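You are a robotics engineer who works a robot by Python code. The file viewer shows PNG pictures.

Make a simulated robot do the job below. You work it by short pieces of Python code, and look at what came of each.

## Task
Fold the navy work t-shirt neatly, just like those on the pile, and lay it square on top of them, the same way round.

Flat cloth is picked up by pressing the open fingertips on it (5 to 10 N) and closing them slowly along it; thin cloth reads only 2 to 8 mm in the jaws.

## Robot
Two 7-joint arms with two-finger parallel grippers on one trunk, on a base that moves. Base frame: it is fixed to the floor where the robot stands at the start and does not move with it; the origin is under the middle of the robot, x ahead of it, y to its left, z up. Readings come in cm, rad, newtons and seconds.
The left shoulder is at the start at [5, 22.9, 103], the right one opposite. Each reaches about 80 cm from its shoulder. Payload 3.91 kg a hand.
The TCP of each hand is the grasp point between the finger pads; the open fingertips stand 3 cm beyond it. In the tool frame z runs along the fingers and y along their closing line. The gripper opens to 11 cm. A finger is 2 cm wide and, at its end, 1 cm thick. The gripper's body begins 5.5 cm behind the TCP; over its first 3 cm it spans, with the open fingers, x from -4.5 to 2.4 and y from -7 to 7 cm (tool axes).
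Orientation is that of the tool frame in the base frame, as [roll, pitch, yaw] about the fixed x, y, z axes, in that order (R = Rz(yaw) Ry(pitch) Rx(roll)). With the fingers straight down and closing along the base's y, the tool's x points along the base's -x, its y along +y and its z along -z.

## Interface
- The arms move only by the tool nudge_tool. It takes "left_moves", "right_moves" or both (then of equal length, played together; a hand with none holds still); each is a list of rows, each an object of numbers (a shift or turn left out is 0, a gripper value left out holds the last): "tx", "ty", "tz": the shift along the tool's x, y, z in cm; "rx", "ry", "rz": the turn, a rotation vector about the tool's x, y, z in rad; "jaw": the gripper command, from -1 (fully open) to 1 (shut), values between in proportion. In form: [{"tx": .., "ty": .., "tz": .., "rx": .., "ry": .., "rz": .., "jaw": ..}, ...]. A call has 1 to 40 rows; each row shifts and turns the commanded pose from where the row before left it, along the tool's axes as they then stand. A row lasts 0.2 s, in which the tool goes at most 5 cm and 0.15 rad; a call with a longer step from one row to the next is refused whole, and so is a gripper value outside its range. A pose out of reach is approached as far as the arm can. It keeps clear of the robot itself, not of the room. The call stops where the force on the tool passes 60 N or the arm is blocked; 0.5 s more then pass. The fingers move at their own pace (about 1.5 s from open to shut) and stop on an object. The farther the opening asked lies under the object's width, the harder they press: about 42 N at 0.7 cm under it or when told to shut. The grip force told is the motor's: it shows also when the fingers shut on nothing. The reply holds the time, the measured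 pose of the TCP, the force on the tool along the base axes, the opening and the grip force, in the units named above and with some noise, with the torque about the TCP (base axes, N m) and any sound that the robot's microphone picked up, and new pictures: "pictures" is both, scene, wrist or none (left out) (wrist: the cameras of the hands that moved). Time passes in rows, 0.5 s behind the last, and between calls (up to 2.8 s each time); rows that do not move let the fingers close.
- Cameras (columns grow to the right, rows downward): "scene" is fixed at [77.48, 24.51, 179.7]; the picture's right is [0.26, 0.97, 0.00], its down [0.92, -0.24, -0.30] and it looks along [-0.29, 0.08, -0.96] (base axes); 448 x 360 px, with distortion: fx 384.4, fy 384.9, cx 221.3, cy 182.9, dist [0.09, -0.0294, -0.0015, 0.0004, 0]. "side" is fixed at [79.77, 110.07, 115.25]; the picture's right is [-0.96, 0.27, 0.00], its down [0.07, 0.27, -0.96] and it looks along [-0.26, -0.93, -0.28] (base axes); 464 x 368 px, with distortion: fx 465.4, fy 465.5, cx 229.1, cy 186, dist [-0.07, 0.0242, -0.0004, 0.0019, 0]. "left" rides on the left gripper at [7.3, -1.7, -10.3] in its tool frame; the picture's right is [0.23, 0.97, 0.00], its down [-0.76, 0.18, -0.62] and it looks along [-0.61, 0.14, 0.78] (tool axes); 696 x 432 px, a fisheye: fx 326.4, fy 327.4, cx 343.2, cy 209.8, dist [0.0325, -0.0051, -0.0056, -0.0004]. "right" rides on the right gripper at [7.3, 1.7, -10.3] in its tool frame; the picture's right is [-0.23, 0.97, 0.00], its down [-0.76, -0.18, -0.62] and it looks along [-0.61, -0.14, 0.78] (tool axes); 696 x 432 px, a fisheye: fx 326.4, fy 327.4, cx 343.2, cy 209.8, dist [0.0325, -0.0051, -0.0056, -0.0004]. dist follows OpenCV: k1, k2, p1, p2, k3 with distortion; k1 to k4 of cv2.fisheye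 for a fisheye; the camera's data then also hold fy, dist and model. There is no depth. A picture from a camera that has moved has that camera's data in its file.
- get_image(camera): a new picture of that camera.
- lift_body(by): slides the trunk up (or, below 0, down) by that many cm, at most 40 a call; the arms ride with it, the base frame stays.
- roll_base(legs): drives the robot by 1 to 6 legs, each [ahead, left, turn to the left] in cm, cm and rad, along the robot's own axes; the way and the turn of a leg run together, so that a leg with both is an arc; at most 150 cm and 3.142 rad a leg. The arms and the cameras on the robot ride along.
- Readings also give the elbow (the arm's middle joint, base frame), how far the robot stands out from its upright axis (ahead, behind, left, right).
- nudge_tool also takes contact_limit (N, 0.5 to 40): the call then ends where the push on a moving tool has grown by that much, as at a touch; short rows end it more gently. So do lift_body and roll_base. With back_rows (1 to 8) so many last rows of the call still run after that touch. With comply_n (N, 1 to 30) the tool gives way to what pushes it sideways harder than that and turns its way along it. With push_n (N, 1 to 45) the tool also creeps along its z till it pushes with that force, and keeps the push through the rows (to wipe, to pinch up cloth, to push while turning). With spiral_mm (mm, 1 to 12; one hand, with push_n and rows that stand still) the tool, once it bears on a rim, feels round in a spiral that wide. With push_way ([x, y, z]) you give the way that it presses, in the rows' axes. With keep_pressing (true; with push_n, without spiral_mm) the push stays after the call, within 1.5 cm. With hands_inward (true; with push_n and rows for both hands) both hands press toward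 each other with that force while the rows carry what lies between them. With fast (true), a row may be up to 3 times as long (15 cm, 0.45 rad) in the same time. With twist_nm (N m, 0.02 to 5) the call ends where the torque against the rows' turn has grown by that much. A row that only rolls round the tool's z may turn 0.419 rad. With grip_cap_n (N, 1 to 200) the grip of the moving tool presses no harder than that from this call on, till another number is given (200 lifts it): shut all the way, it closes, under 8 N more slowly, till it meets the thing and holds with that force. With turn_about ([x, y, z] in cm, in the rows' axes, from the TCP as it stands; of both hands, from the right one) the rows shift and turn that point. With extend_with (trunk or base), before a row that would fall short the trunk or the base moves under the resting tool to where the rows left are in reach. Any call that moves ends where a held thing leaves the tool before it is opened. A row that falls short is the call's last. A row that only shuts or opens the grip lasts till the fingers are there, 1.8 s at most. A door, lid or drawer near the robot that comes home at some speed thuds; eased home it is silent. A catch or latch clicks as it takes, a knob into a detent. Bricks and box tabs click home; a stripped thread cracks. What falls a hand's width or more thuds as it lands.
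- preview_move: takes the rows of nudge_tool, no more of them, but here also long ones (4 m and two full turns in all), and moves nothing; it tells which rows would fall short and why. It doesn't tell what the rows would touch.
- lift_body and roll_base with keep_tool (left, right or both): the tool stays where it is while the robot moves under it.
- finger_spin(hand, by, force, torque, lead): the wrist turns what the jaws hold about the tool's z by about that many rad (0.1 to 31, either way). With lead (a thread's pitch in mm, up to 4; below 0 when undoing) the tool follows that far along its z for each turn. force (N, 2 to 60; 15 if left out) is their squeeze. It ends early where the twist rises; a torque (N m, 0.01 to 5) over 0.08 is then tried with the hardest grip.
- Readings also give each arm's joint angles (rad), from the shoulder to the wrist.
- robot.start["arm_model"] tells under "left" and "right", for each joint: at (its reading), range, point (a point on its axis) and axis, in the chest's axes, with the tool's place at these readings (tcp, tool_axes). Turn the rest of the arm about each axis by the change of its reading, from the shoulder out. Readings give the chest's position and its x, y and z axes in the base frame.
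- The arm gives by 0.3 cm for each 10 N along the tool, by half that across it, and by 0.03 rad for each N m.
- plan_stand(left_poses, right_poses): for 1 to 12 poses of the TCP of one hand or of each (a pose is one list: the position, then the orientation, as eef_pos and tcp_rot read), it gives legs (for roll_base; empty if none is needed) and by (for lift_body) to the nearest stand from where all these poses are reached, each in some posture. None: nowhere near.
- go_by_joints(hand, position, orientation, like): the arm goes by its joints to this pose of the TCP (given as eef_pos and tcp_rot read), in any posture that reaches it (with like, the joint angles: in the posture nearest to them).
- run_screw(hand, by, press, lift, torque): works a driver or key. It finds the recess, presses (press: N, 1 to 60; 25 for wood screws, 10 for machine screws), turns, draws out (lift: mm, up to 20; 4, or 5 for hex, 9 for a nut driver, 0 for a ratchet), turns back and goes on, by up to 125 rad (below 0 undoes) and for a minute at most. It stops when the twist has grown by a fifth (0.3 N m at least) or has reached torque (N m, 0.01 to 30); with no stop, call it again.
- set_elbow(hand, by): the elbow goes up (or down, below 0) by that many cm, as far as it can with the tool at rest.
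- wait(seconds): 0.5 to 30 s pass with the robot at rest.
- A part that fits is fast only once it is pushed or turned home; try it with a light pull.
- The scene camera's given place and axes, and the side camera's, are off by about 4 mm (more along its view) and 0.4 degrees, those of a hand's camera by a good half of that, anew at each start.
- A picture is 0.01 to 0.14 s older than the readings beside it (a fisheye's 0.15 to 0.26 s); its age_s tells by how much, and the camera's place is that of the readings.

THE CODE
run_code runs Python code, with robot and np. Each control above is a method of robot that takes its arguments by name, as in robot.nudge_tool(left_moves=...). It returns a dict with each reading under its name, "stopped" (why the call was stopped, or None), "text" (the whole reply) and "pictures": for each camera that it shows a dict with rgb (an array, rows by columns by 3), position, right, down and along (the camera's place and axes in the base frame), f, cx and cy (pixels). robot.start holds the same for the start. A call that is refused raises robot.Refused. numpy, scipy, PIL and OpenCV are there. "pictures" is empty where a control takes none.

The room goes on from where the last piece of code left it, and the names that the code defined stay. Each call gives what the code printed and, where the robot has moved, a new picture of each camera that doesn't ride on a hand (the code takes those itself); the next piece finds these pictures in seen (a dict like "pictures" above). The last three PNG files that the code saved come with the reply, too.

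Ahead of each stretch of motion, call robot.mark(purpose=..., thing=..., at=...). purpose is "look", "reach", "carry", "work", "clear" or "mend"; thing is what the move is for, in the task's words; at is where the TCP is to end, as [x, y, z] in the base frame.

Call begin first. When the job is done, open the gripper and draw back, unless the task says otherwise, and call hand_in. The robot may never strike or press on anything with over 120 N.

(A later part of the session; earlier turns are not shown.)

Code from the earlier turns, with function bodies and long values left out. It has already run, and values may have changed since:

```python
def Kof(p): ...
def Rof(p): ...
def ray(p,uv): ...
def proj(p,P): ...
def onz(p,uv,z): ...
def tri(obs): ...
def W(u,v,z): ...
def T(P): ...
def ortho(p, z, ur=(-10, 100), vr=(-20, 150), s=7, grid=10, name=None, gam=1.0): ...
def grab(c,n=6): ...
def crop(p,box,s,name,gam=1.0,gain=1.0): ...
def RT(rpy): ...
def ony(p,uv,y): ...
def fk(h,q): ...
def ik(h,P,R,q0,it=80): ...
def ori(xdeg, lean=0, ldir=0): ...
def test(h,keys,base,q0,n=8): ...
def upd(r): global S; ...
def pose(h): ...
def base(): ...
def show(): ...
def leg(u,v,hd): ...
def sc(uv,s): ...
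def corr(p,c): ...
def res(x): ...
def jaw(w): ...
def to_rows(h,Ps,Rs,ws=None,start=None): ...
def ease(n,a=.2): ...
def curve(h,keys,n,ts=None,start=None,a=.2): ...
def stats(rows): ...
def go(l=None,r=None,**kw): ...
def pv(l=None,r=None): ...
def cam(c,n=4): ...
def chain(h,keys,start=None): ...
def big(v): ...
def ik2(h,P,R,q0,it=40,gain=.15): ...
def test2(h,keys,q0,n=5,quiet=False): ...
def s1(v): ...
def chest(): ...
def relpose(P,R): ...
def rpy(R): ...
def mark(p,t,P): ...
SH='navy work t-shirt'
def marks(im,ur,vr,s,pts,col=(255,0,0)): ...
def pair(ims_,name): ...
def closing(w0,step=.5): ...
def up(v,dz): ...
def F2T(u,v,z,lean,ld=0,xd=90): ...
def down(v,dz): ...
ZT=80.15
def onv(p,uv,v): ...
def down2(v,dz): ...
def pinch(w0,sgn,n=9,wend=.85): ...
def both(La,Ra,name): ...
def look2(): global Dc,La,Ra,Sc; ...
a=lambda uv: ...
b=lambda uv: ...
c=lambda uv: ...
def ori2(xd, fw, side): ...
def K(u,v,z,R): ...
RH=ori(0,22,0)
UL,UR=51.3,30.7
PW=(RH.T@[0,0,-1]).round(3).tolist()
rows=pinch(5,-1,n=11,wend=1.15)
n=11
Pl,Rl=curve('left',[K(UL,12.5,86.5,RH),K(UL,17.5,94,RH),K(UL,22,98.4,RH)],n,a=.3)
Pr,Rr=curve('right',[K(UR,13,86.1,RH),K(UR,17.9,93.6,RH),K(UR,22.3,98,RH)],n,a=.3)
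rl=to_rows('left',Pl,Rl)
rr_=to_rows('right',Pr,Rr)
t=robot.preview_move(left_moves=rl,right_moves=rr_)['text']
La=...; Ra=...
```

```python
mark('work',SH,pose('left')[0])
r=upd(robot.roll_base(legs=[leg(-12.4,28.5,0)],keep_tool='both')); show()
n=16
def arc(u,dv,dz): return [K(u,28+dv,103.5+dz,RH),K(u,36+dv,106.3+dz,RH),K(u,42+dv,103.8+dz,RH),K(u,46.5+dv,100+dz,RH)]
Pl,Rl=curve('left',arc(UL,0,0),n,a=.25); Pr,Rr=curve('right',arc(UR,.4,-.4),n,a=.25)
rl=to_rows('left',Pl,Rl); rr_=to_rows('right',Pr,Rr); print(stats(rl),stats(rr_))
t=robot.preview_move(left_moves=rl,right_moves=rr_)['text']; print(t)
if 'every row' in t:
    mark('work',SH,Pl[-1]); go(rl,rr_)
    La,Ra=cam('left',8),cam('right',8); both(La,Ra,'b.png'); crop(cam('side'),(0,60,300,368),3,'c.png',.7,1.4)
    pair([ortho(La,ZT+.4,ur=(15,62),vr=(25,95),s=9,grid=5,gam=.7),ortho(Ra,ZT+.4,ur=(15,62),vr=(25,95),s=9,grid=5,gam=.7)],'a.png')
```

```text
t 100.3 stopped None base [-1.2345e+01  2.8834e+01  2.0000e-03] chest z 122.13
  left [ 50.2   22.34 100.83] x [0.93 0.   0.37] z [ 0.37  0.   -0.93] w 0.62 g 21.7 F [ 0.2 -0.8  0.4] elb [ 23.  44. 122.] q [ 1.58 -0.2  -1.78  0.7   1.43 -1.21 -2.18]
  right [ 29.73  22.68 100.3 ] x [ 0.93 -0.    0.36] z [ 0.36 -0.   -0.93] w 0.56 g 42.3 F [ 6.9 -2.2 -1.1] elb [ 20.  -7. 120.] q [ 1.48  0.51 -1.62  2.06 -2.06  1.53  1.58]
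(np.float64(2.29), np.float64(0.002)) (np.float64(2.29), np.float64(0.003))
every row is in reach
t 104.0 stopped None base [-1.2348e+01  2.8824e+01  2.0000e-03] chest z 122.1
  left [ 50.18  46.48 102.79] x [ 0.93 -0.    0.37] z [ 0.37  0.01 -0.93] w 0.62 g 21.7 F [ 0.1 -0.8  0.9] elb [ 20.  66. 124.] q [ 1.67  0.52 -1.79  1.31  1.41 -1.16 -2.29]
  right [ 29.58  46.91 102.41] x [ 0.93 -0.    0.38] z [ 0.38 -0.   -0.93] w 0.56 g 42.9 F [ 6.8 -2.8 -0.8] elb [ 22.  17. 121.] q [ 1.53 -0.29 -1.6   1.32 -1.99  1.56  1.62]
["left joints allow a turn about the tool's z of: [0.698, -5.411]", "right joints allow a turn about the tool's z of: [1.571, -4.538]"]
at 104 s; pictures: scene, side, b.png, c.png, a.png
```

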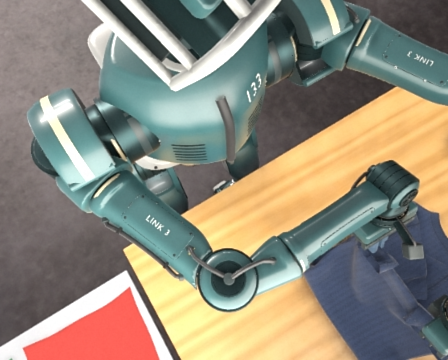

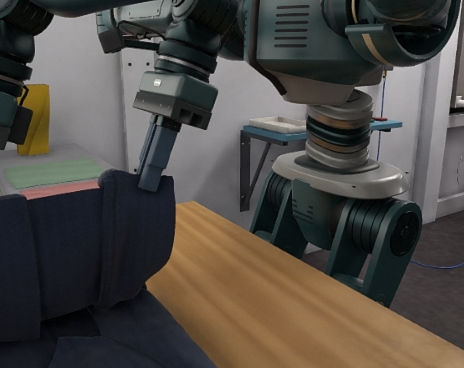

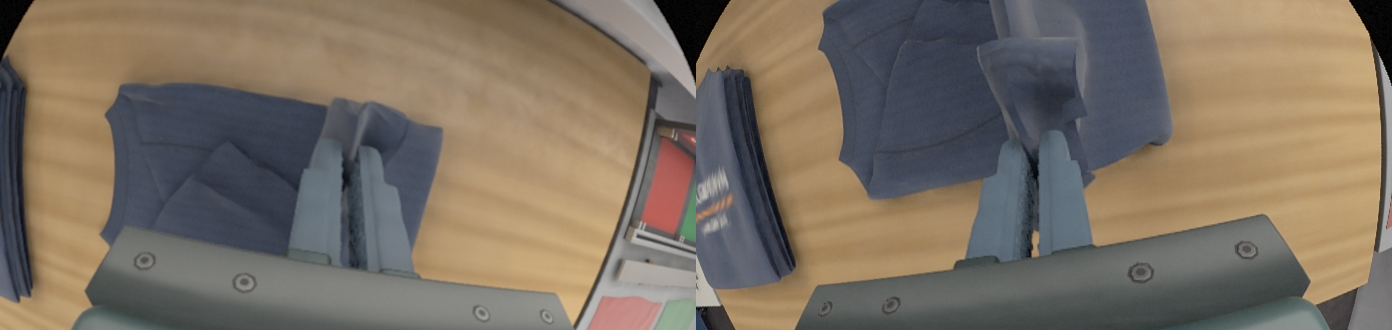

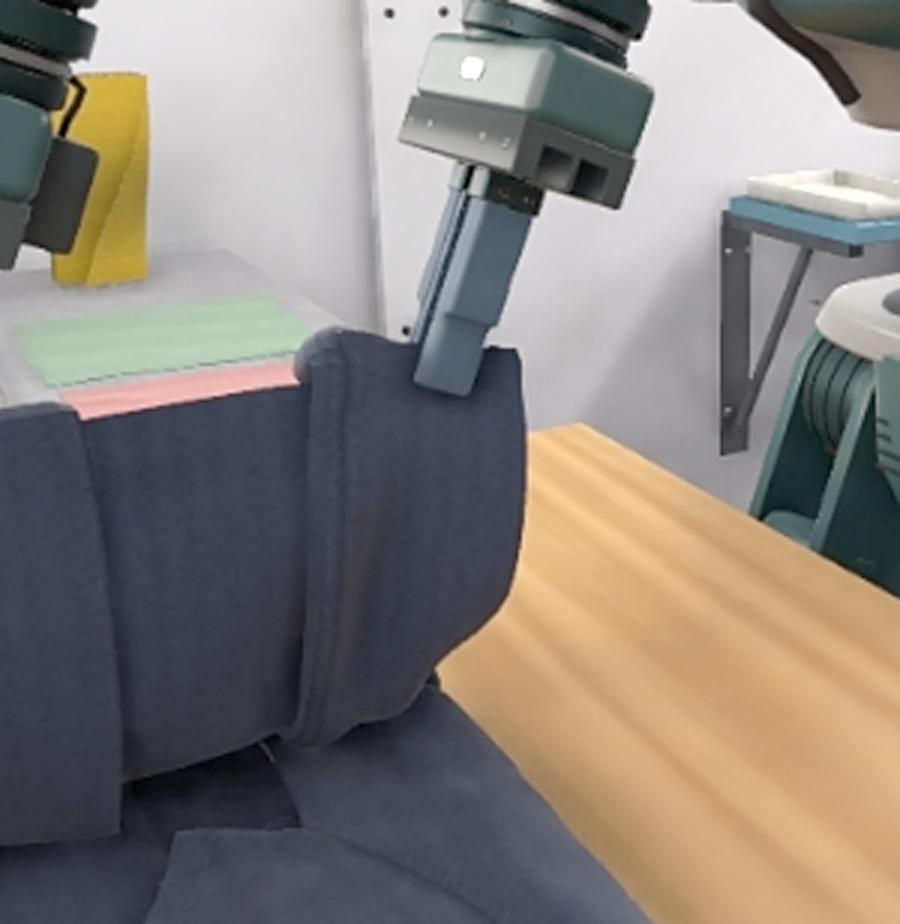

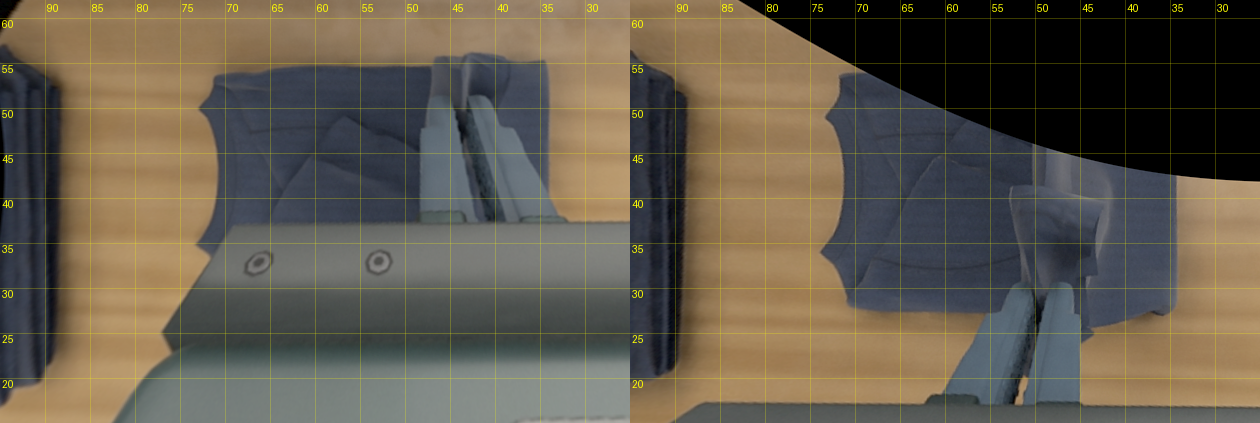

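```python
Rp=Ra; crop(Rp,(0,50,130,310),4,'c.png',.6,1.6)
mark('work',SH,pose('left')[0])
r=upd(robot.roll_base(legs=[leg(-12.4,53,0)],keep_tool='both')); show()
n=14
def arc(u,dv,dz): return [K(u,55+dv,93+dz,ori2(0,22,-8)),K(u,60.5+dv,87.5+dz,ori2(0,22,-14)),K(u,63.3+dv,83.6+dz,ori2(0,22,-18))]
Pl,Rl=curve('left',arc(UL,0,0),n,a=.25); Pr,Rr=curve('right',arc(UR+.3,0,-.4),n,a=.25)
rl=to_rows('left',Pl,Rl); rr_=to_rows('right',Pr,Rr); print(stats(rl),stats(rr_))
t=robot.preview_move(left_moves=rl,right_moves=rr_)['text']; print(t)
if 'every row' in t:
    mark('work',SH,Pl[-1]); go(rl,rr_)
    La,Ra=cam('left',6),cam('right',6); Sc=cam('scene'); both(La,Ra,'b.png')
    pair([ortho(p,ZT+1,ur=(20,62),vr=(30,80),s=9,grid=5,gam=.7) for p in (La,Ra,Sc)],'a.png')
```

```text
t 109.5 stopped None base [-1.2383e+01  5.3191e+01 -9.0000e-03] chest z 122.16
  left [ 50.16  45.96 102.76] x [ 0.93 -0.    0.38] z [ 0.38 -0.   -0.93] w 0.62 g 21.0 F [ 0.3 -0.7  0.9] elb [ 23.  68. 123.] q [ 1.61 -0.18 -1.75  0.73  1.42 -1.24 -2.17]
  right [ 29.62  46.45 102.36] x [ 0.93 -0.    0.38] z [ 0.38  0.   -0.93] w 0.56 g 42.4 F [ 6.8 -2.5 -1. ] elb [ 20.  16. 121.] q [ 1.55  0.51 -1.62  2.08 -2.    1.53  1.59]
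(np.float64(2.17), np.float64(0.029)) (np.float64(2.13), np.float64(0.029))
every row is in reach
t 112.8 stopped None base [-1.2380e+01  5.3201e+01 -9.0000e-03] chest z 122.19
  left [50.14 64.23 86.3 ] x [0.93 0.11 0.36] z [ 0.37 -0.28 -0.88] w 0.53 g 41.8 F [ 0.6 -0.8  1.2] elb [ 21.  87. 114.] q [ 1.28  0.43 -1.72  1.1   1.4  -0.74 -2.33]
  right [29.85 64.15 85.83] x [0.93 0.11 0.36] z [ 0.37 -0.28 -0.88] w 0.56 g 42.0 F [ 6.3 -3.3 -0.8] elb [ 20.  41. 113.] q [ 1.25 -0.32 -1.9   1.14 -2.16  1.55  1.54]
["left joints allow a turn about the tool's z of: [0.698, -5.411]", "right joints allow a turn about the tool's z of: [1.745, -4.538]"]
at 113 s; pictures: scene, side, c.png, b.png, a.png
```

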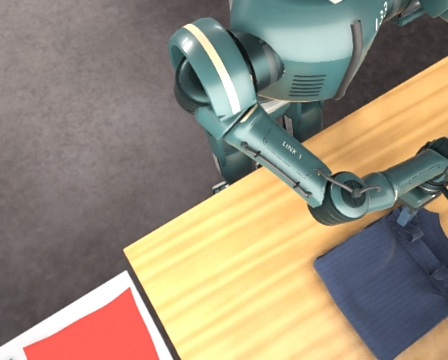

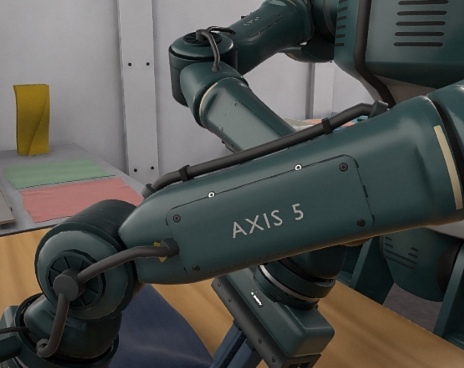

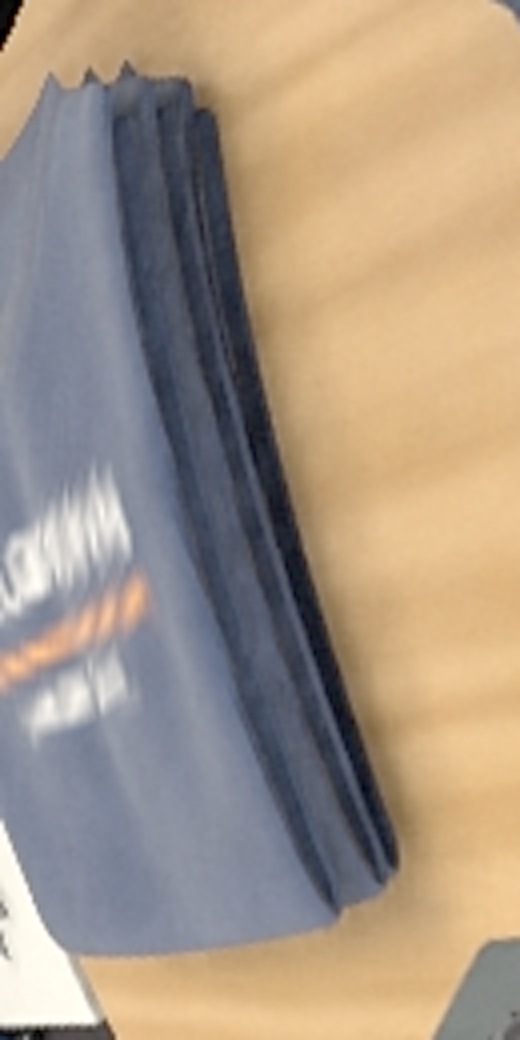

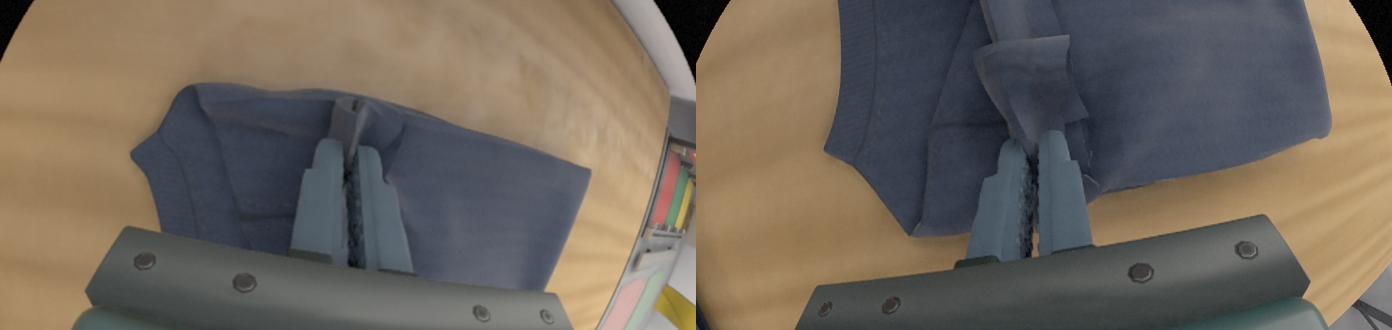

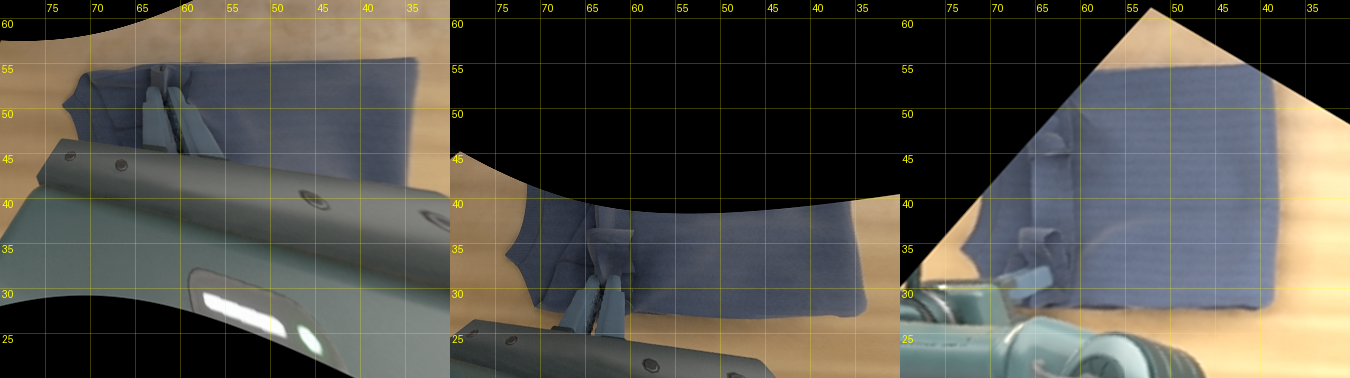

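```python
n=7
def fin(u,dz): return [K(u,65.7,83.0+dz,ori2(0,22,-11)),K(u,67.3,82.5+dz,ori2(0,22,-5))]
Pl,Rl=curve('left',fin(UL,0),n,a=.3); Pr,Rr=curve('right',fin(UR+.3,-.4),n,a=.3)
def br(u,dz): return [K(u,73,82.2+dz,ori2(0,22,9)),K(u,75,84.5+dz,ori2(0,22,15)),K(u,73,92+dz,ori2(0,22,22))]
m=10
Pl2,Rl2=curve('left',br(UL,0),m,ts=[0,.42,.62,1],start=(Pl[-1],Rl[-1])); Pr2,Rr2=curve('right',br(UR+.3,-.4),m,ts=[0,.42,.62,1],start=(Pr[-1],Rr[-1]))
op=[dict(jaw=jaw(2.6)),dict()]
rl=to_rows('left',Pl,Rl); rr_=to_rows('right',Pr,Rr)
rl2=op+to_rows('left',Pl2,Rl2,start=(Pl[-1],Rl[-1])); rr2=op+to_rows('right',Pr2,Rr2,start=(Pr[-1],Rr[-1]))
t=robot.preview_move(left_moves=rl+rl2,right_moves=rr_+rr2)['text']; print(t)
if 'every row' in t:
    mark('work',SH,Pl[-1]); go(rl,rr_)
    mark('clear',SH,Pl2[-1]); go(op+to_rows('left',Pl2,Rl2),op+to_rows('right',Pr2,Rr2))
    La,Ra=cam('left',6),cam('right',6); Sc=cam('scene'); both(La,Ra,'b.png')
    pair([ortho(p,ZT+1.2,ur=(20,62),vr=(30,80),s=9,grid=5,gam=.7) for p in (La,Ra,Sc)],'a.png')
```

```text
every row is in reach
t 114.5 stopped None base [-1.2383e+01  5.3191e+01 -9.0000e-03] chest z 122.19
  left [50.16 67.48 85.29] x [0.93 0.04 0.38] z [ 0.38 -0.09 -0.92] w 0.53 g 42.5 F [ 0.5 -1.3  2.6] elb [ 21.  86. 115.] q [ 1.34  0.4  -1.84  1.09  1.28 -0.82 -2.24]
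  right [29.83 67.57 84.91] x [0.93 0.04 0.37] z [ 0.37 -0.09 -0.92] w 0.56 g 41.3 F [ 6.4 -3.8  1.2] elb [ 20.  41. 112.] q [ 1.22 -0.3  -1.86  1.15 -2.22  1.38  1.61]
["left joints allow a turn about the tool's z of: [0.698, -5.585]", "right joints allow a turn about the tool's z of: [1.745, -4.712]"]
t 117.8 stopped None base [-1.2390e+01  5.3204e+01 -9.0000e-03] chest z 122.12
  left [50.22 71.93 94.59] x [ 0.93 -0.14  0.34] z [ 0.37  0.35 -0.86] w 2.63 g 0.1 F [ 0.6 -0.9  1.1] elb [ 23.  85. 122.] q [ 1.58  0.35 -1.97  1.2   1.16 -1.26 -2.2 ]
  right [29.88 71.89 94.15] x [ 0.93 -0.14  0.35] z [ 0.37  0.35 -0.86] w 2.55 g 0.1 F [ 5.9 -2.1  0. ] elb [ 22.  35. 113.] q [ 1.29 -0.12 -1.66  1.47 -2.28  1.15  1.79]
["left joints allow a turn about the tool's z of: [0.873, -5.585]", "right joints allow a turn about the tool's z of: [1.745, -5.236]"]
at 118 s; pictures: scene, side, b.png, a.png
```

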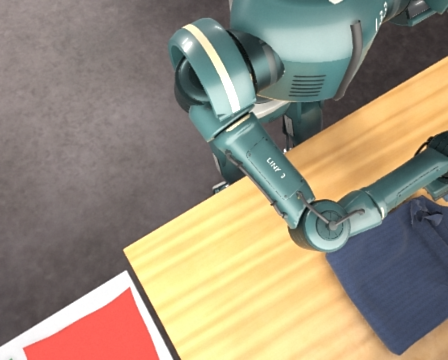

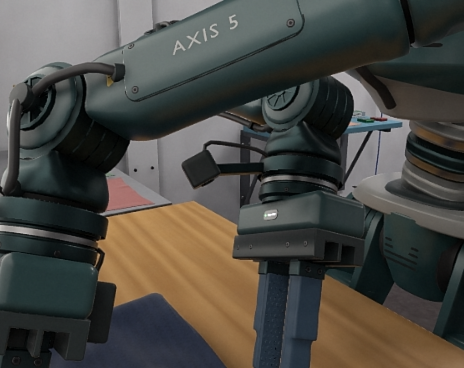

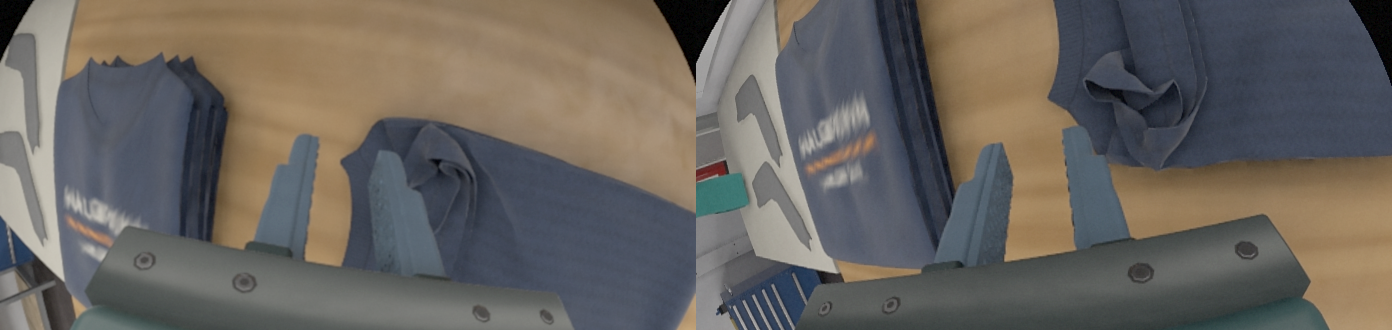

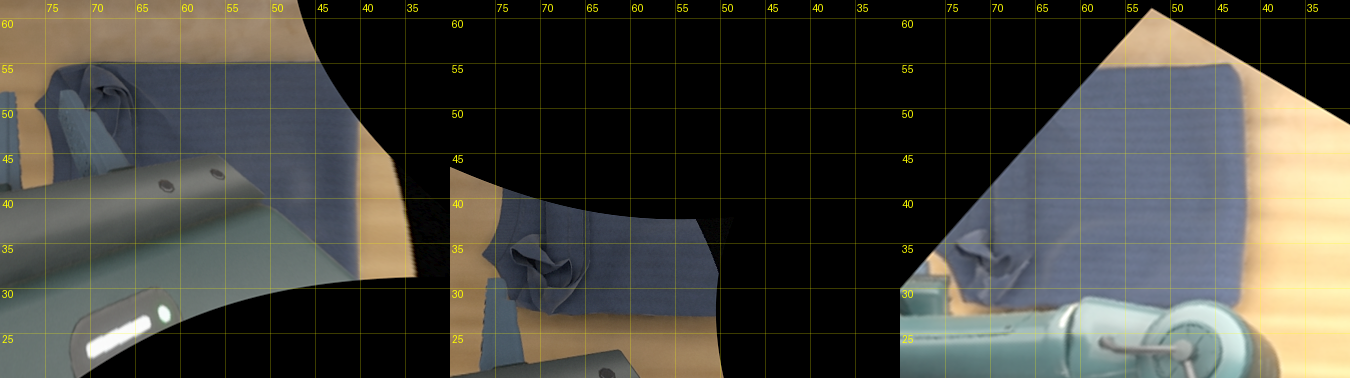

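```python
La,Ra=cam('left',10),cam('right',10); Sc=cam('scene',10)
crop(La,(320,90,560,290),5,'a.png',.8,2.0); crop(Ra,(330,0,570,190),5,'b.png',.8,2.0); crop(Sc,(380,180,448,280),9,'c.png',1,1.7)
Lp2,Rp2=La,Ra
```

```text
at 118 s; pictures: a.png, b.png, c.png
```

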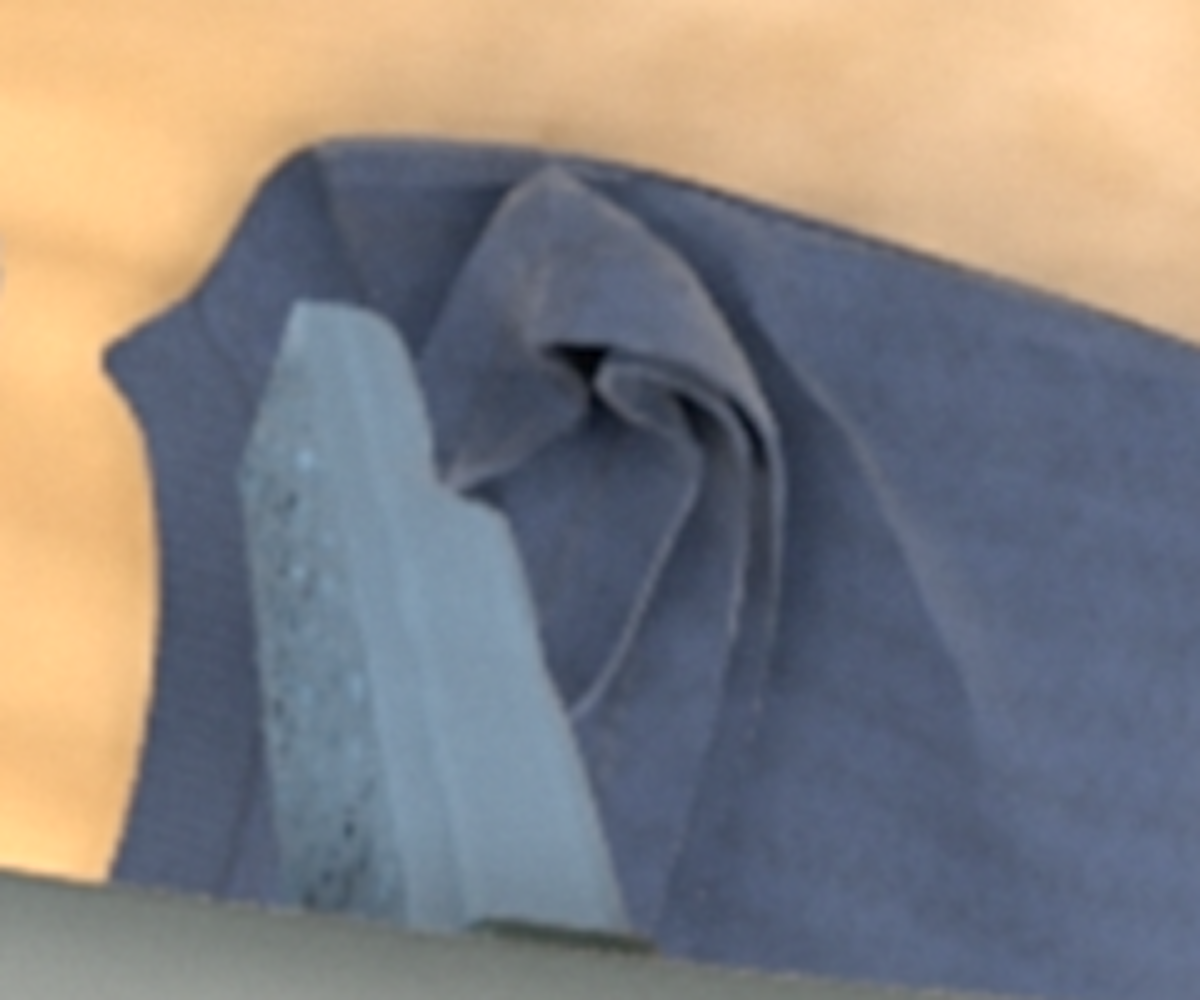

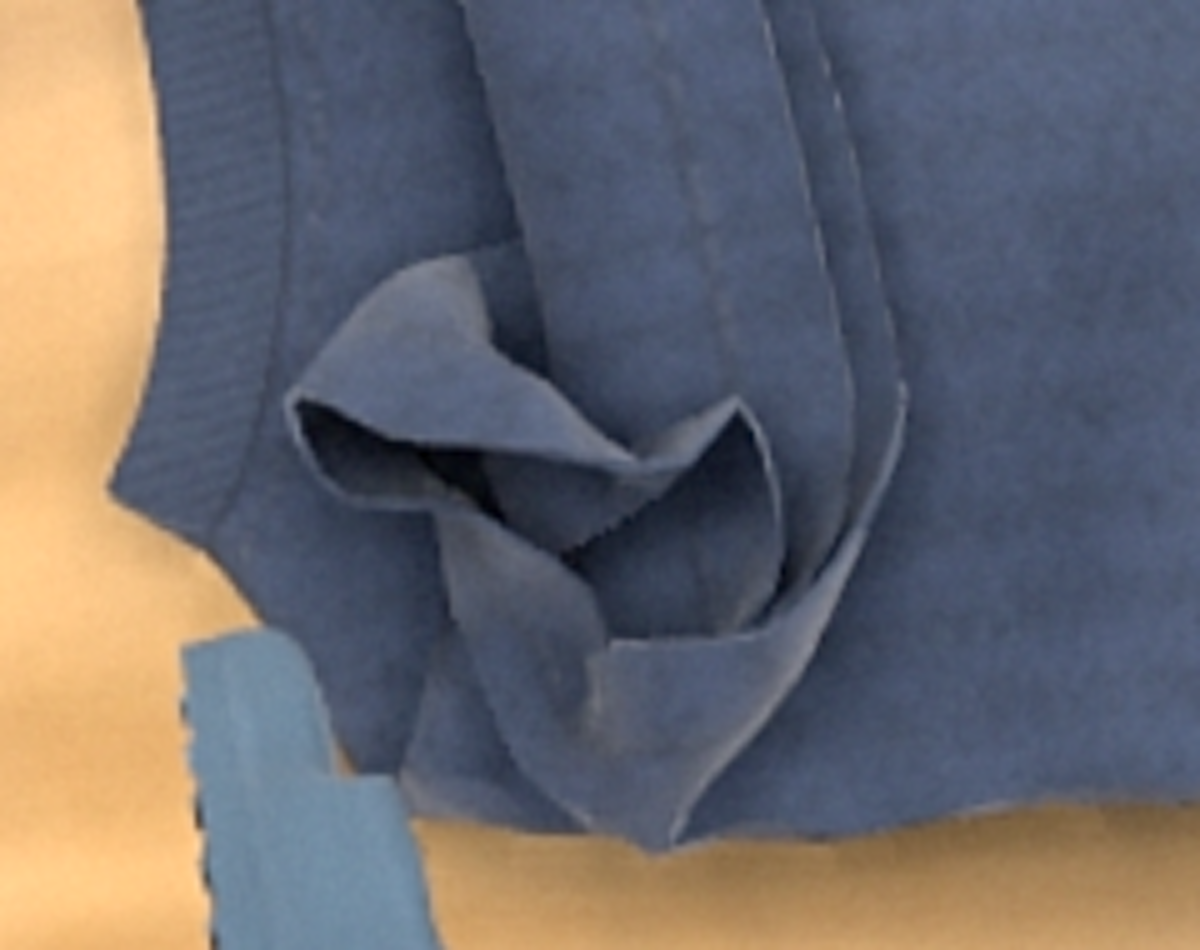

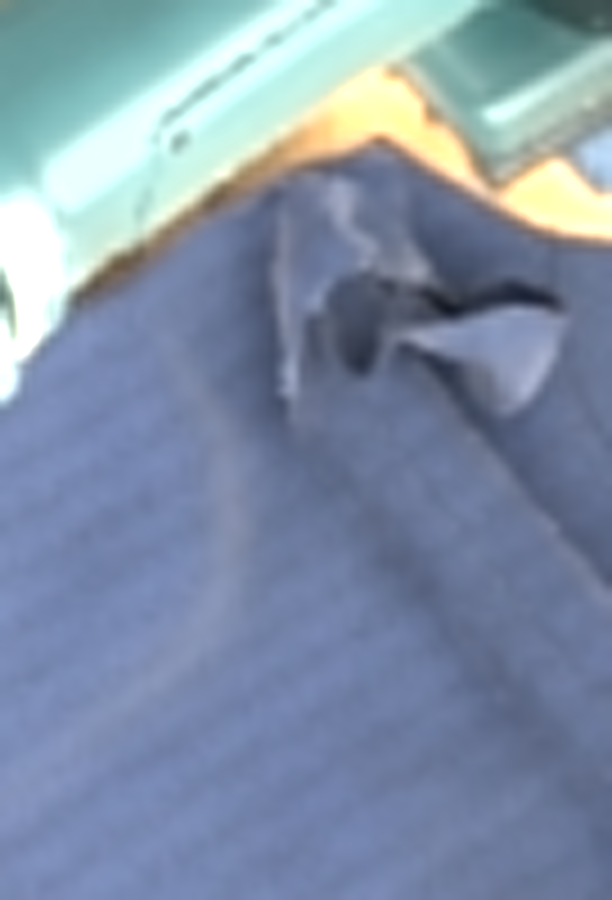

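```python
b=lambda uv:sc(uv,5)+(330,0); c=lambda uv:sc(uv,9)+(380,180)
for n_,o in dict(kink=[(Ra,b((903,388))),(Sc,c((291,398)))],loop=[(Ra,b((290,400))),(Sc,c((568,315)))],corner=[(Ra,b((665,850))),(Sc,c((300,172)))],sh=[(Ra,b((350,770))),(Sc,c((380,138)))]).items():
    X,e=tri(o); print(n_,T(X).round(1),e)
def cloud(h,P,R):
    pts=[[x,y,z,1] for x in(-3.5,-1,1.5) for y in(-6,-3,0,3,6) for z in(-6.5,-9,-11)]+[[0,y,z,1] for y in(-3,3) for z in(2,-1,-4)]
    pts+=[[0,0,z,4.5] for z in(-15,-19,-22)]+[[7.8,-1.7 if h=='left' else 1.7,-11,3],[5,0,-15,1.5]]
    a=np.array(pts,float); return P+a[:,:3]@R.T,a[:,3]
def gap(Pl,Rl,Pr,Rr):
    g=[]
    for a in zip(Pl,Rl,Pr,Rr):
        A_,ra=cloud('left',a[0],a[1]); B_,rb=cloud('right',a[2],a[3])
        g.append((np.linalg.norm(A_[:,None]-B_[None],axis=2)-ra[:,None]-rb[None]).min())
    return np.round(g,1)
n=20
RV=ori(90)
Pl,Rl=curve('left',[K(50,71,91.5,ori(25,14,0)),K(44,64.5,89,ori(75,4,0)),K(41,61.5,86,RV)],n,ts=[0,.3,.75,1])
Pr,Rr=curve('right',[K(31,56,90,RH),K(36.5,48.5,85.5,RH),K(38.5,47.8,81.8,RH)],n,ts=[0,.42,.78,1])
print(gap(Pl,Rl,Pr,Rr))
rl=to_rows('left',Pl,Rl,[11]*n); rr_=to_rows('right',Pr,Rr); print(stats(rl),stats(rr_))
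P2,R2_=curve('left',[K(41,61.8,81.65,RV),K(41,77.5,81.6,RV),K(41,79,84,RV),K(42,78,90,RV)],24,ts=[0,.13,.8,.88,1],start=(Pl[-1],Rl[-1]),a=.08)
print(gap(P2,R2_,[Pr[-1]]*24,[Rr[-1]]*24))
pv(rl,rr_); pv(rl+to_rows('left',P2[::2],R2_[::2],start=(Pl[-1],Rl[-1])),rr_+[dict()]*12)
```

```text
kink [33.  64.6 83.7] [array([0.1, 0.9]), array([0.1, 0.2])]
loop [34.6 72.4 83.7] [array([-0.8, -5.1]), array([-0.9, -1.2])]
corner [27.9 68.3 85.1] [array([ 0.5, -1. ]), array([-0. , -0.3])]
sh [28.6 74.1 79.4] [array([ 0.4, -0.7]), array([ 0. , -0.3])]
[ 4.2  4.8  5.9  7.6  9.4 10.4 11.5 12.2 12.5 12.3 11.   9.6  8.3  7.1
  5.9  4.9  3.9  3.1  2.5  2.2]
(np.float64(1.39), np.float64(0.133)) (np.float64(2.47), np.float64(0.054))
[ 2.3  2.3  2.5  2.6  3.   3.5  4.3  5.2  6.3  7.5  8.7 10.  11.3 12.6
 13.9 15.2 16.4 17.4 18.4 19.4 19.7 19.6 19.3 19.2]
every row is in reach
every row is in reach
at 118 s; pictures: scene, side
```

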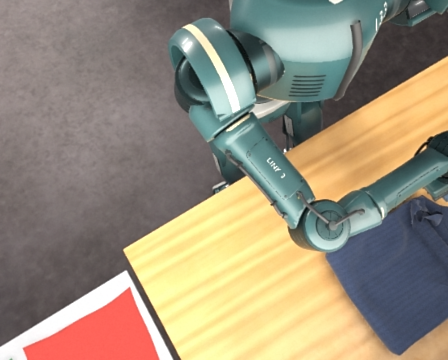

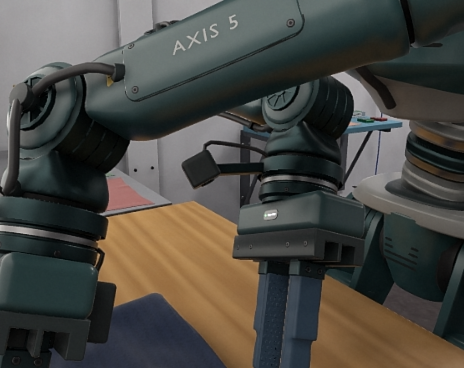

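```python
Pl,Rl=curve('left',[K(50,71,91.5,ori(25,14,0)),K(44,65,89,ori(75,4,0)),K(41,62.3,86,RV)],n,ts=[0,.3,.75,1])
Pr,Rr=curve('right',[K(31,56,90,RH),K(36.5,48.3,85.5,RH),K(38.5,47.6,81.6,RH)],n,ts=[0,.42,.78,1])
mark('mend',SH,Pl[-1])
go(to_rows('left',Pl,Rl,[11]*n),to_rows('right',Pr,Rr))
go(None,[dict()]*6,push_n=5,push_way=PW,keep_pressing=True)
P2,R2_=curve('left',[K(41,62.4,81.8,RV),K(41,77.5,81.7,RV),K(41,79,84,RV),K(42,78,90,RV)],26,ts=[0,.13,.8,.88,1],a=.08)
mark('mend',SH,P2[-1])
go(to_rows('left',P2,R2_))
La,Ra=cam('left',6),cam('right',6); Sc=cam('scene'); both(La,Ra,'b.png')
pair([ortho(p,ZT+1.2,ur=(20,62),vr=(35,85),s=9,grid=5,gam=.7) for p in (La,Ra,Sc)],'a.png')
```

```text
t 122.3 stopped None base [-1.2390e+01  5.3204e+01 -9.0000e-03] chest z 122.19
  left [41.1  62.3  88.93] x [-0.  1.  0.] z [ 0.  0. -1.] w 10.98 g 0.0 F [ 0.5 -0.3  1.2] elb [ 22.  84. 117.] q [ 1.39  0.34 -1.76  1.23  1.49 -1.29 -0.64]
  right [37.4  47.69 84.37] x [0.93 0.   0.38] z [ 0.38  0.01 -0.93] w 2.55 g 0.0 F [ 6.3 -2.6 -0.4] elb [ 21.  21. 114.] q [ 1.3   0.33 -1.87  1.56 -2.26  1.11  1.48]
["left joints allow a turn about the tool's z of: [2.269, -3.665]", "right joints allow a turn about the tool's z of: [2.094, -4.712]"]
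t 123.6 stopped None base [-1.2393e+01  5.3194e+01 -9.0000e-03] chest z 122.19
  left [41.07 62.3  88.93] x [-0.  1.  0.] z [ 0.  0. -1.] w 10.98 g 0.0 F [ 0.3 -0.1  1.3] elb [ 22.  84. 117.] q [ 1.39  0.34 -1.76  1.23  1.49 -1.29 -0.64]
  right [37.45 47.66 83.51] x [0.92 0.   0.38] z [ 0.38  0.01 -0.92] w 2.55 g 0.0 F [ 5.5 -3.7  5. ] elb [ 21.  22. 113.] q [ 1.28  0.33 -1.88  1.53 -2.27  1.1   1.48]
['left_mean force: [0.46, 0.01, 1.27]', 'right_mean force: [6.73, -1.0, 1.02]', 'right_still pressing with: 5', "right joints allow a turn about the tool's z of: [2.094, -4.712]"]
t 129.6 stopped None base [-1.2380e+01  5.3201e+01 -9.0000e-03] chest z 122.11
  left [41.94 77.98 93.07] x [-0.  1.  0.] z [ 0.  0. -1.] w 10.98 g 0.0 F [ 0.2 -0.3  0.9] elb [ 18.  94. 120.] q [ 1.48  0.7  -1.75  1.35  1.55 -1.32 -0.91]
  right [37.45 47.67 83.51] x [0.92 0.   0.38] z [ 0.38  0.01 -0.92] w 2.55 g 0.1 F [ 5.8 -3.7  5.1] elb [ 21.  22. 113.] q [ 1.28  0.33 -1.87  1.54 -2.27  1.1   1.48]
['right_still pressing with: 5', "left joints allow a turn about the tool's z of: [2.094, -3.84]"]
at 130 s; pictures: scene, side, b.png, a.png
```

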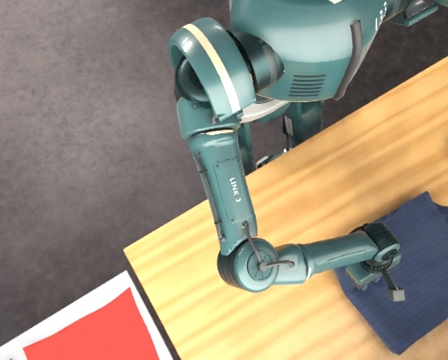

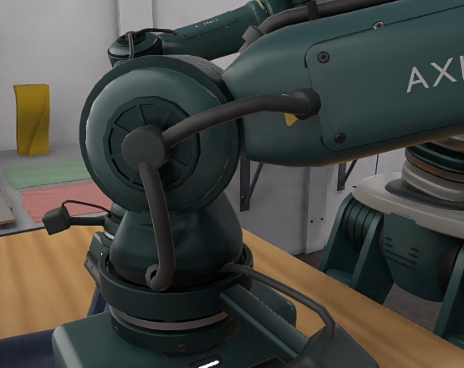

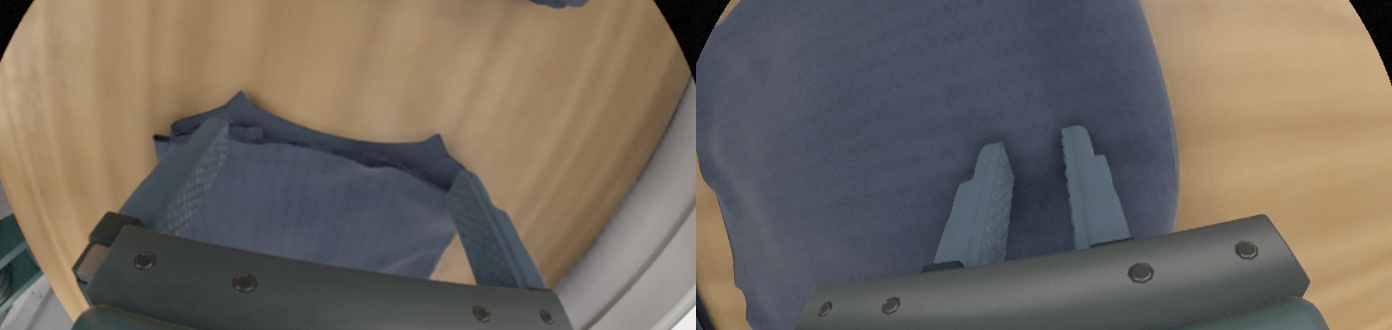

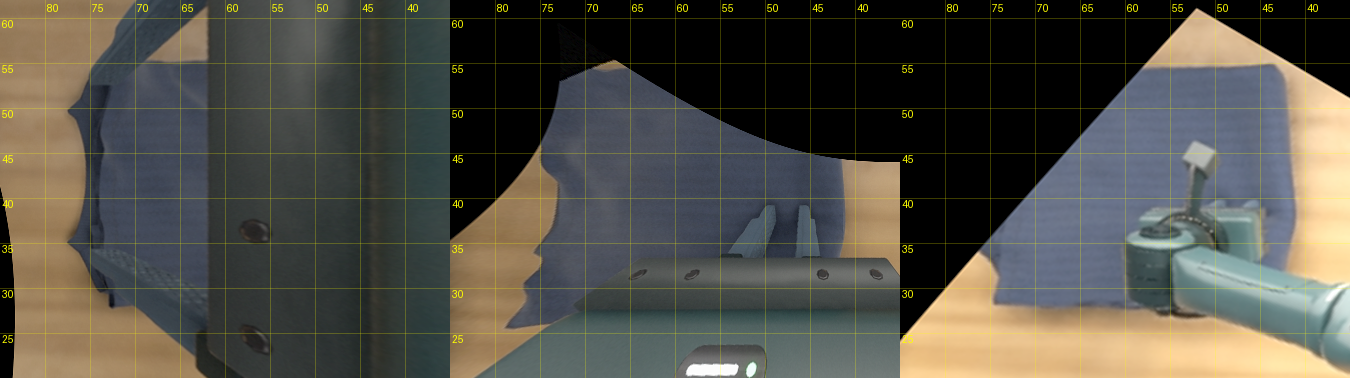

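```python
RG=ori2(0,22,35); UL,UR=51.2,31.2
n=18
Pl,Rl=curve('left',[K(UL+.8,64.5,90,RG)],n)
Pr,Rr=curve('right',[K(38,47,85,ori2(0,22,4)),K(33,42,88,ori2(0,22,24)),K(UR,39.5,86.5,RG)],n,ts=[0,.22,.7,1])
rl=to_rows('left',Pl,Rl,[6]*n); rr_=to_rows('right',Pr,Rr,[None]*5+[6]*(n-5)); print(stats(rl),stats(rr_)); print(gap(Pl,Rl,Pr,Rr))
print(gap([Pl[-1]-[0,d,0] for d in range(0,30,3)],[Rl[-1]]*10,[Pr[-1]]*10,[Rr[-1]]*10))
t=robot.preview_move(left_moves=rl,right_moves=rr_)['text']; print(t)
if 'every row' in t:
    mark('reach',SH,Pr[-1]); go(rl,rr_)
    r=upd(robot.roll_base(legs=[leg(-12.4,28,0)],keep_tool='right')); show()
    La,Ra=cam('left',6),cam('right',6); Sc=cam('scene'); Dc=cam('side'); both(La,Ra,'b.png')
    pair([ortho(p,ZT+1.2,ur=(20,62),vr=(35,85),s=9,grid=5,gam=.7) for p in (La,Ra,Sc)],'a.png')
```

```text
(np.float64(1.14), np.float64(0.117)) (np.float64(1.32), np.float64(0.047))
[19.4 19.  18.6 18.1 17.5 17.3 17.1 17.  17.1 17.3 17.4 17.2 16.9 16.5
 16.2 16.1 16.  16. ]
[16.  14.5 13.3 11.8  9.9  8.3  7.1  6.1  5.8  5.7]
every row is in reach
t 134.0 stopped None base [-1.2380e+01  5.3201e+01 -9.0000e-03] chest z 122.22
  left [50.91 62.89 92.17] x [ 0.93 -0.21  0.3 ] z [ 0.37  0.53 -0.76] w 6.02 g 0.1 F [ 0.5 -1.3  1. ] elb [ 23.  71. 118.] q [ 1.46 -0.08 -2.06  0.76  1.16 -1.39 -2.25]
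  right [30.14 37.95 88.61] x [ 0.93 -0.21  0.3 ] z [ 0.37  0.53 -0.77] w 5.94 g 0.1 F [ 5.9 -1.9  0.3] elb [  9.   5. 115.] q [ 1.19  1.02 -1.78  2.01 -2.17  0.5   1.33]
["left joints allow a turn about the tool's z of: [0.698, -5.411]", "right joints allow a turn about the tool's z of: [1.92, -5.236]"]
t 139.7 stopped None base [-1.2594e+01  2.7124e+01 -2.0000e-03] chest z 122.11
  left [50.77 37.82 92.2 ] x [ 0.93 -0.21  0.3 ] z [ 0.37  0.54 -0.76] w 6.02 g 0.0 F [ 0.2 -1.   0.9] elb [ 23.  46. 118.] q [ 1.47 -0.07 -2.06  0.77  1.16 -1.39 -2.24]
  right [30.11 37.46 88.63] x [ 0.93 -0.21  0.3 ] z [ 0.37  0.53 -0.76] w 5.94 g 0.0 F [ 6.  -2.   0.2] elb [ 19.  -2. 107.] q [ 1.07  0.28 -1.63  1.73 -2.52  0.89  1.8 ]
at 140 s; pictures: scene, side, b.png, a.png
```

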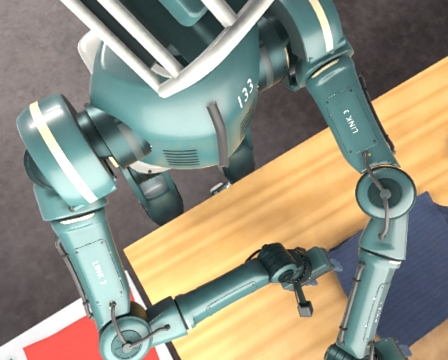

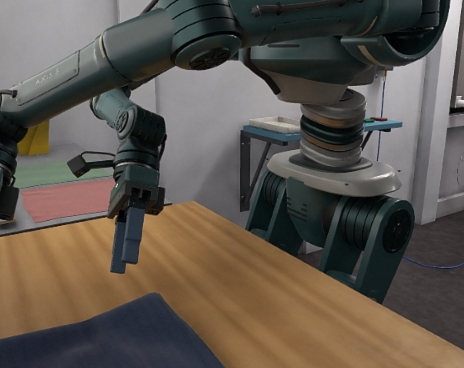

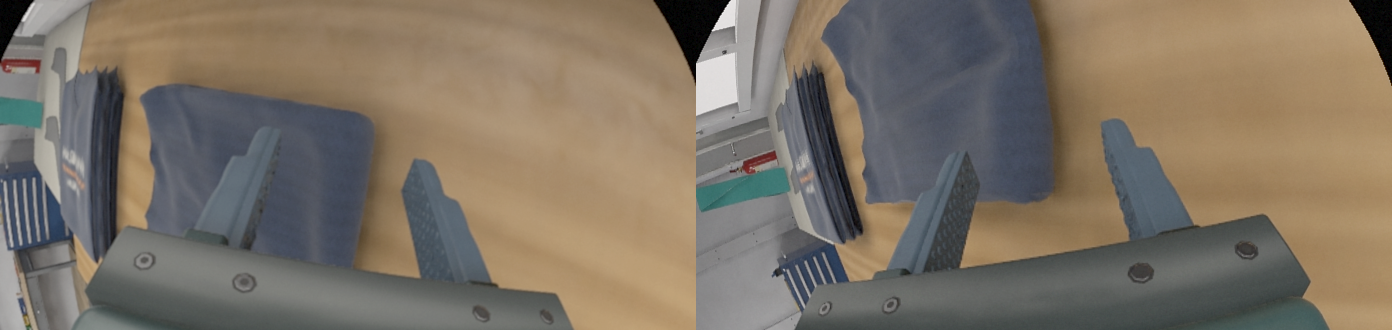

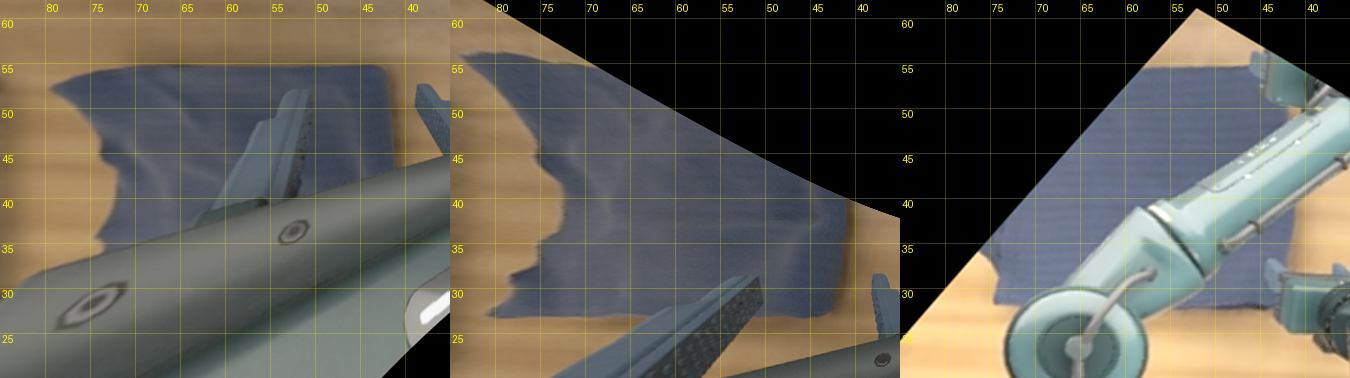

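```python
RG=ori2(0,22,20); w0=5.0; UL,UR=51.2,30.8
def tipc(u,vlow,zt,w,clr):   # fingertip centre from the outer finger's inner edge
    return K(u,vlow+.94*w/2,zt+.35+.342*(w/2+1)+clr,RG)
n=9
Pl,Rl=curve('left',[K(UL,42.3,85,ori2(0,22,24)),tipc(UL,41.7,80.28,w0,.4)],n,a=.35); Pr,Rr=curve('right',[K(UR,42.3,84,ori2(0,22,24)),tipc(UR,41.9,79.92,w0,.4)],n,a=.35)
rl=to_rows('left',Pl,Rl,[w0]*n); rr_=to_rows('right',Pr,Rr,[w0]*n); print(stats(rl),stats(rr_),gap(Pl,Rl,Pr,Rr))
t=robot.preview_move(left_moves=rl,right_moves=rr_)['text']; print(t)
PW2=(RG.T@[0,0,-1]).round(3).tolist()
if 'every row' in t:
    mark('reach',SH,Pl[-1]); go(rl,rr_)
    rows=[dict()]*6
    go(rows,rows,push_n=3.5,push_way=PW2)
    print(Pl[-1].round(2),Pr[-1].round(2))
    La,Ra=cam('left'),cam('right')
    crop(La,(150,20,600,300),2.5,'a.png',0.7,1.4); crop(Ra,(150,20,600,300),2.5,'b.png',0.7,1.4); crop(cam('side'),(0,220,240,368),4,'c.png',.7,1.4)
```

```text
(np.float64(1.35), np.float64(0.045)) (np.float64(1.07), np.float64(0.047)) [5.5 5.3 5.  4.7 4.4 4.2 4.  3.9 3.9]
every row is in reach
t 141.8 stopped None base [-1.2585e+01  2.7121e+01 -2.0000e-03] chest z 122.11
  left [50.02 43.11 84.85] x [ 0.93 -0.13  0.35] z [ 0.37  0.32 -0.87] w 5.01 g 0.2 F [ 0.7 -0.8  1. ] elb [ 23.  54. 115.] q [ 1.38  0.19 -2.    0.96  1.11 -1.11 -2.15]
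  right [29.66 43.33 84.52] x [ 0.93 -0.13  0.35] z [ 0.37  0.32 -0.87] w 5.04 g 0.0 F [ 6.4 -2.2  0.1] elb [ 20.   8. 107.] q [ 1.07 -0.05 -1.7   1.4  -2.48  1.08  1.74]
["left joints allow a turn about the tool's z of: [0.873, -5.76]", "right joints allow a turn about the tool's z of: [1.745, -5.411]"]
t 143.3 stopped None base [-1.2585e+01  2.7121e+01 -2.0000e-03] chest z 122.12
  left [50.06 43.11 84.55] x [ 0.93 -0.13  0.35] z [ 0.37  0.32 -0.87] w 5.01 g 0.1 F [ 0.6 -1.1  1.2] elb [ 23.  54. 115.] q [ 1.37  0.18 -2.    0.94  1.11 -1.1  -2.16]
  right [29.69 43.3  84.  ] x [ 0.93 -0.13  0.36] z [ 0.38  0.32 -0.87] w 5.04 g 0.1 F [ 6.1 -2.9  4.6] elb [ 19.   8. 107.] q [ 1.06 -0.05 -1.71  1.39 -2.48  1.07  1.74]
['left_mean force: [0.77, -0.77, 1.06]', 'right_mean force: [6.66, -0.7, 1.74]', "left joints allow a turn about the tool's z of: [0.873, -5.76]", "right joints allow a turn about the tool's z of: [1.745, -5.411]"]
[50.08 43.1  84.84] [29.68 43.3  84.48]
at 143 s; pictures: scene, side, a.png, b.png, c.png
```

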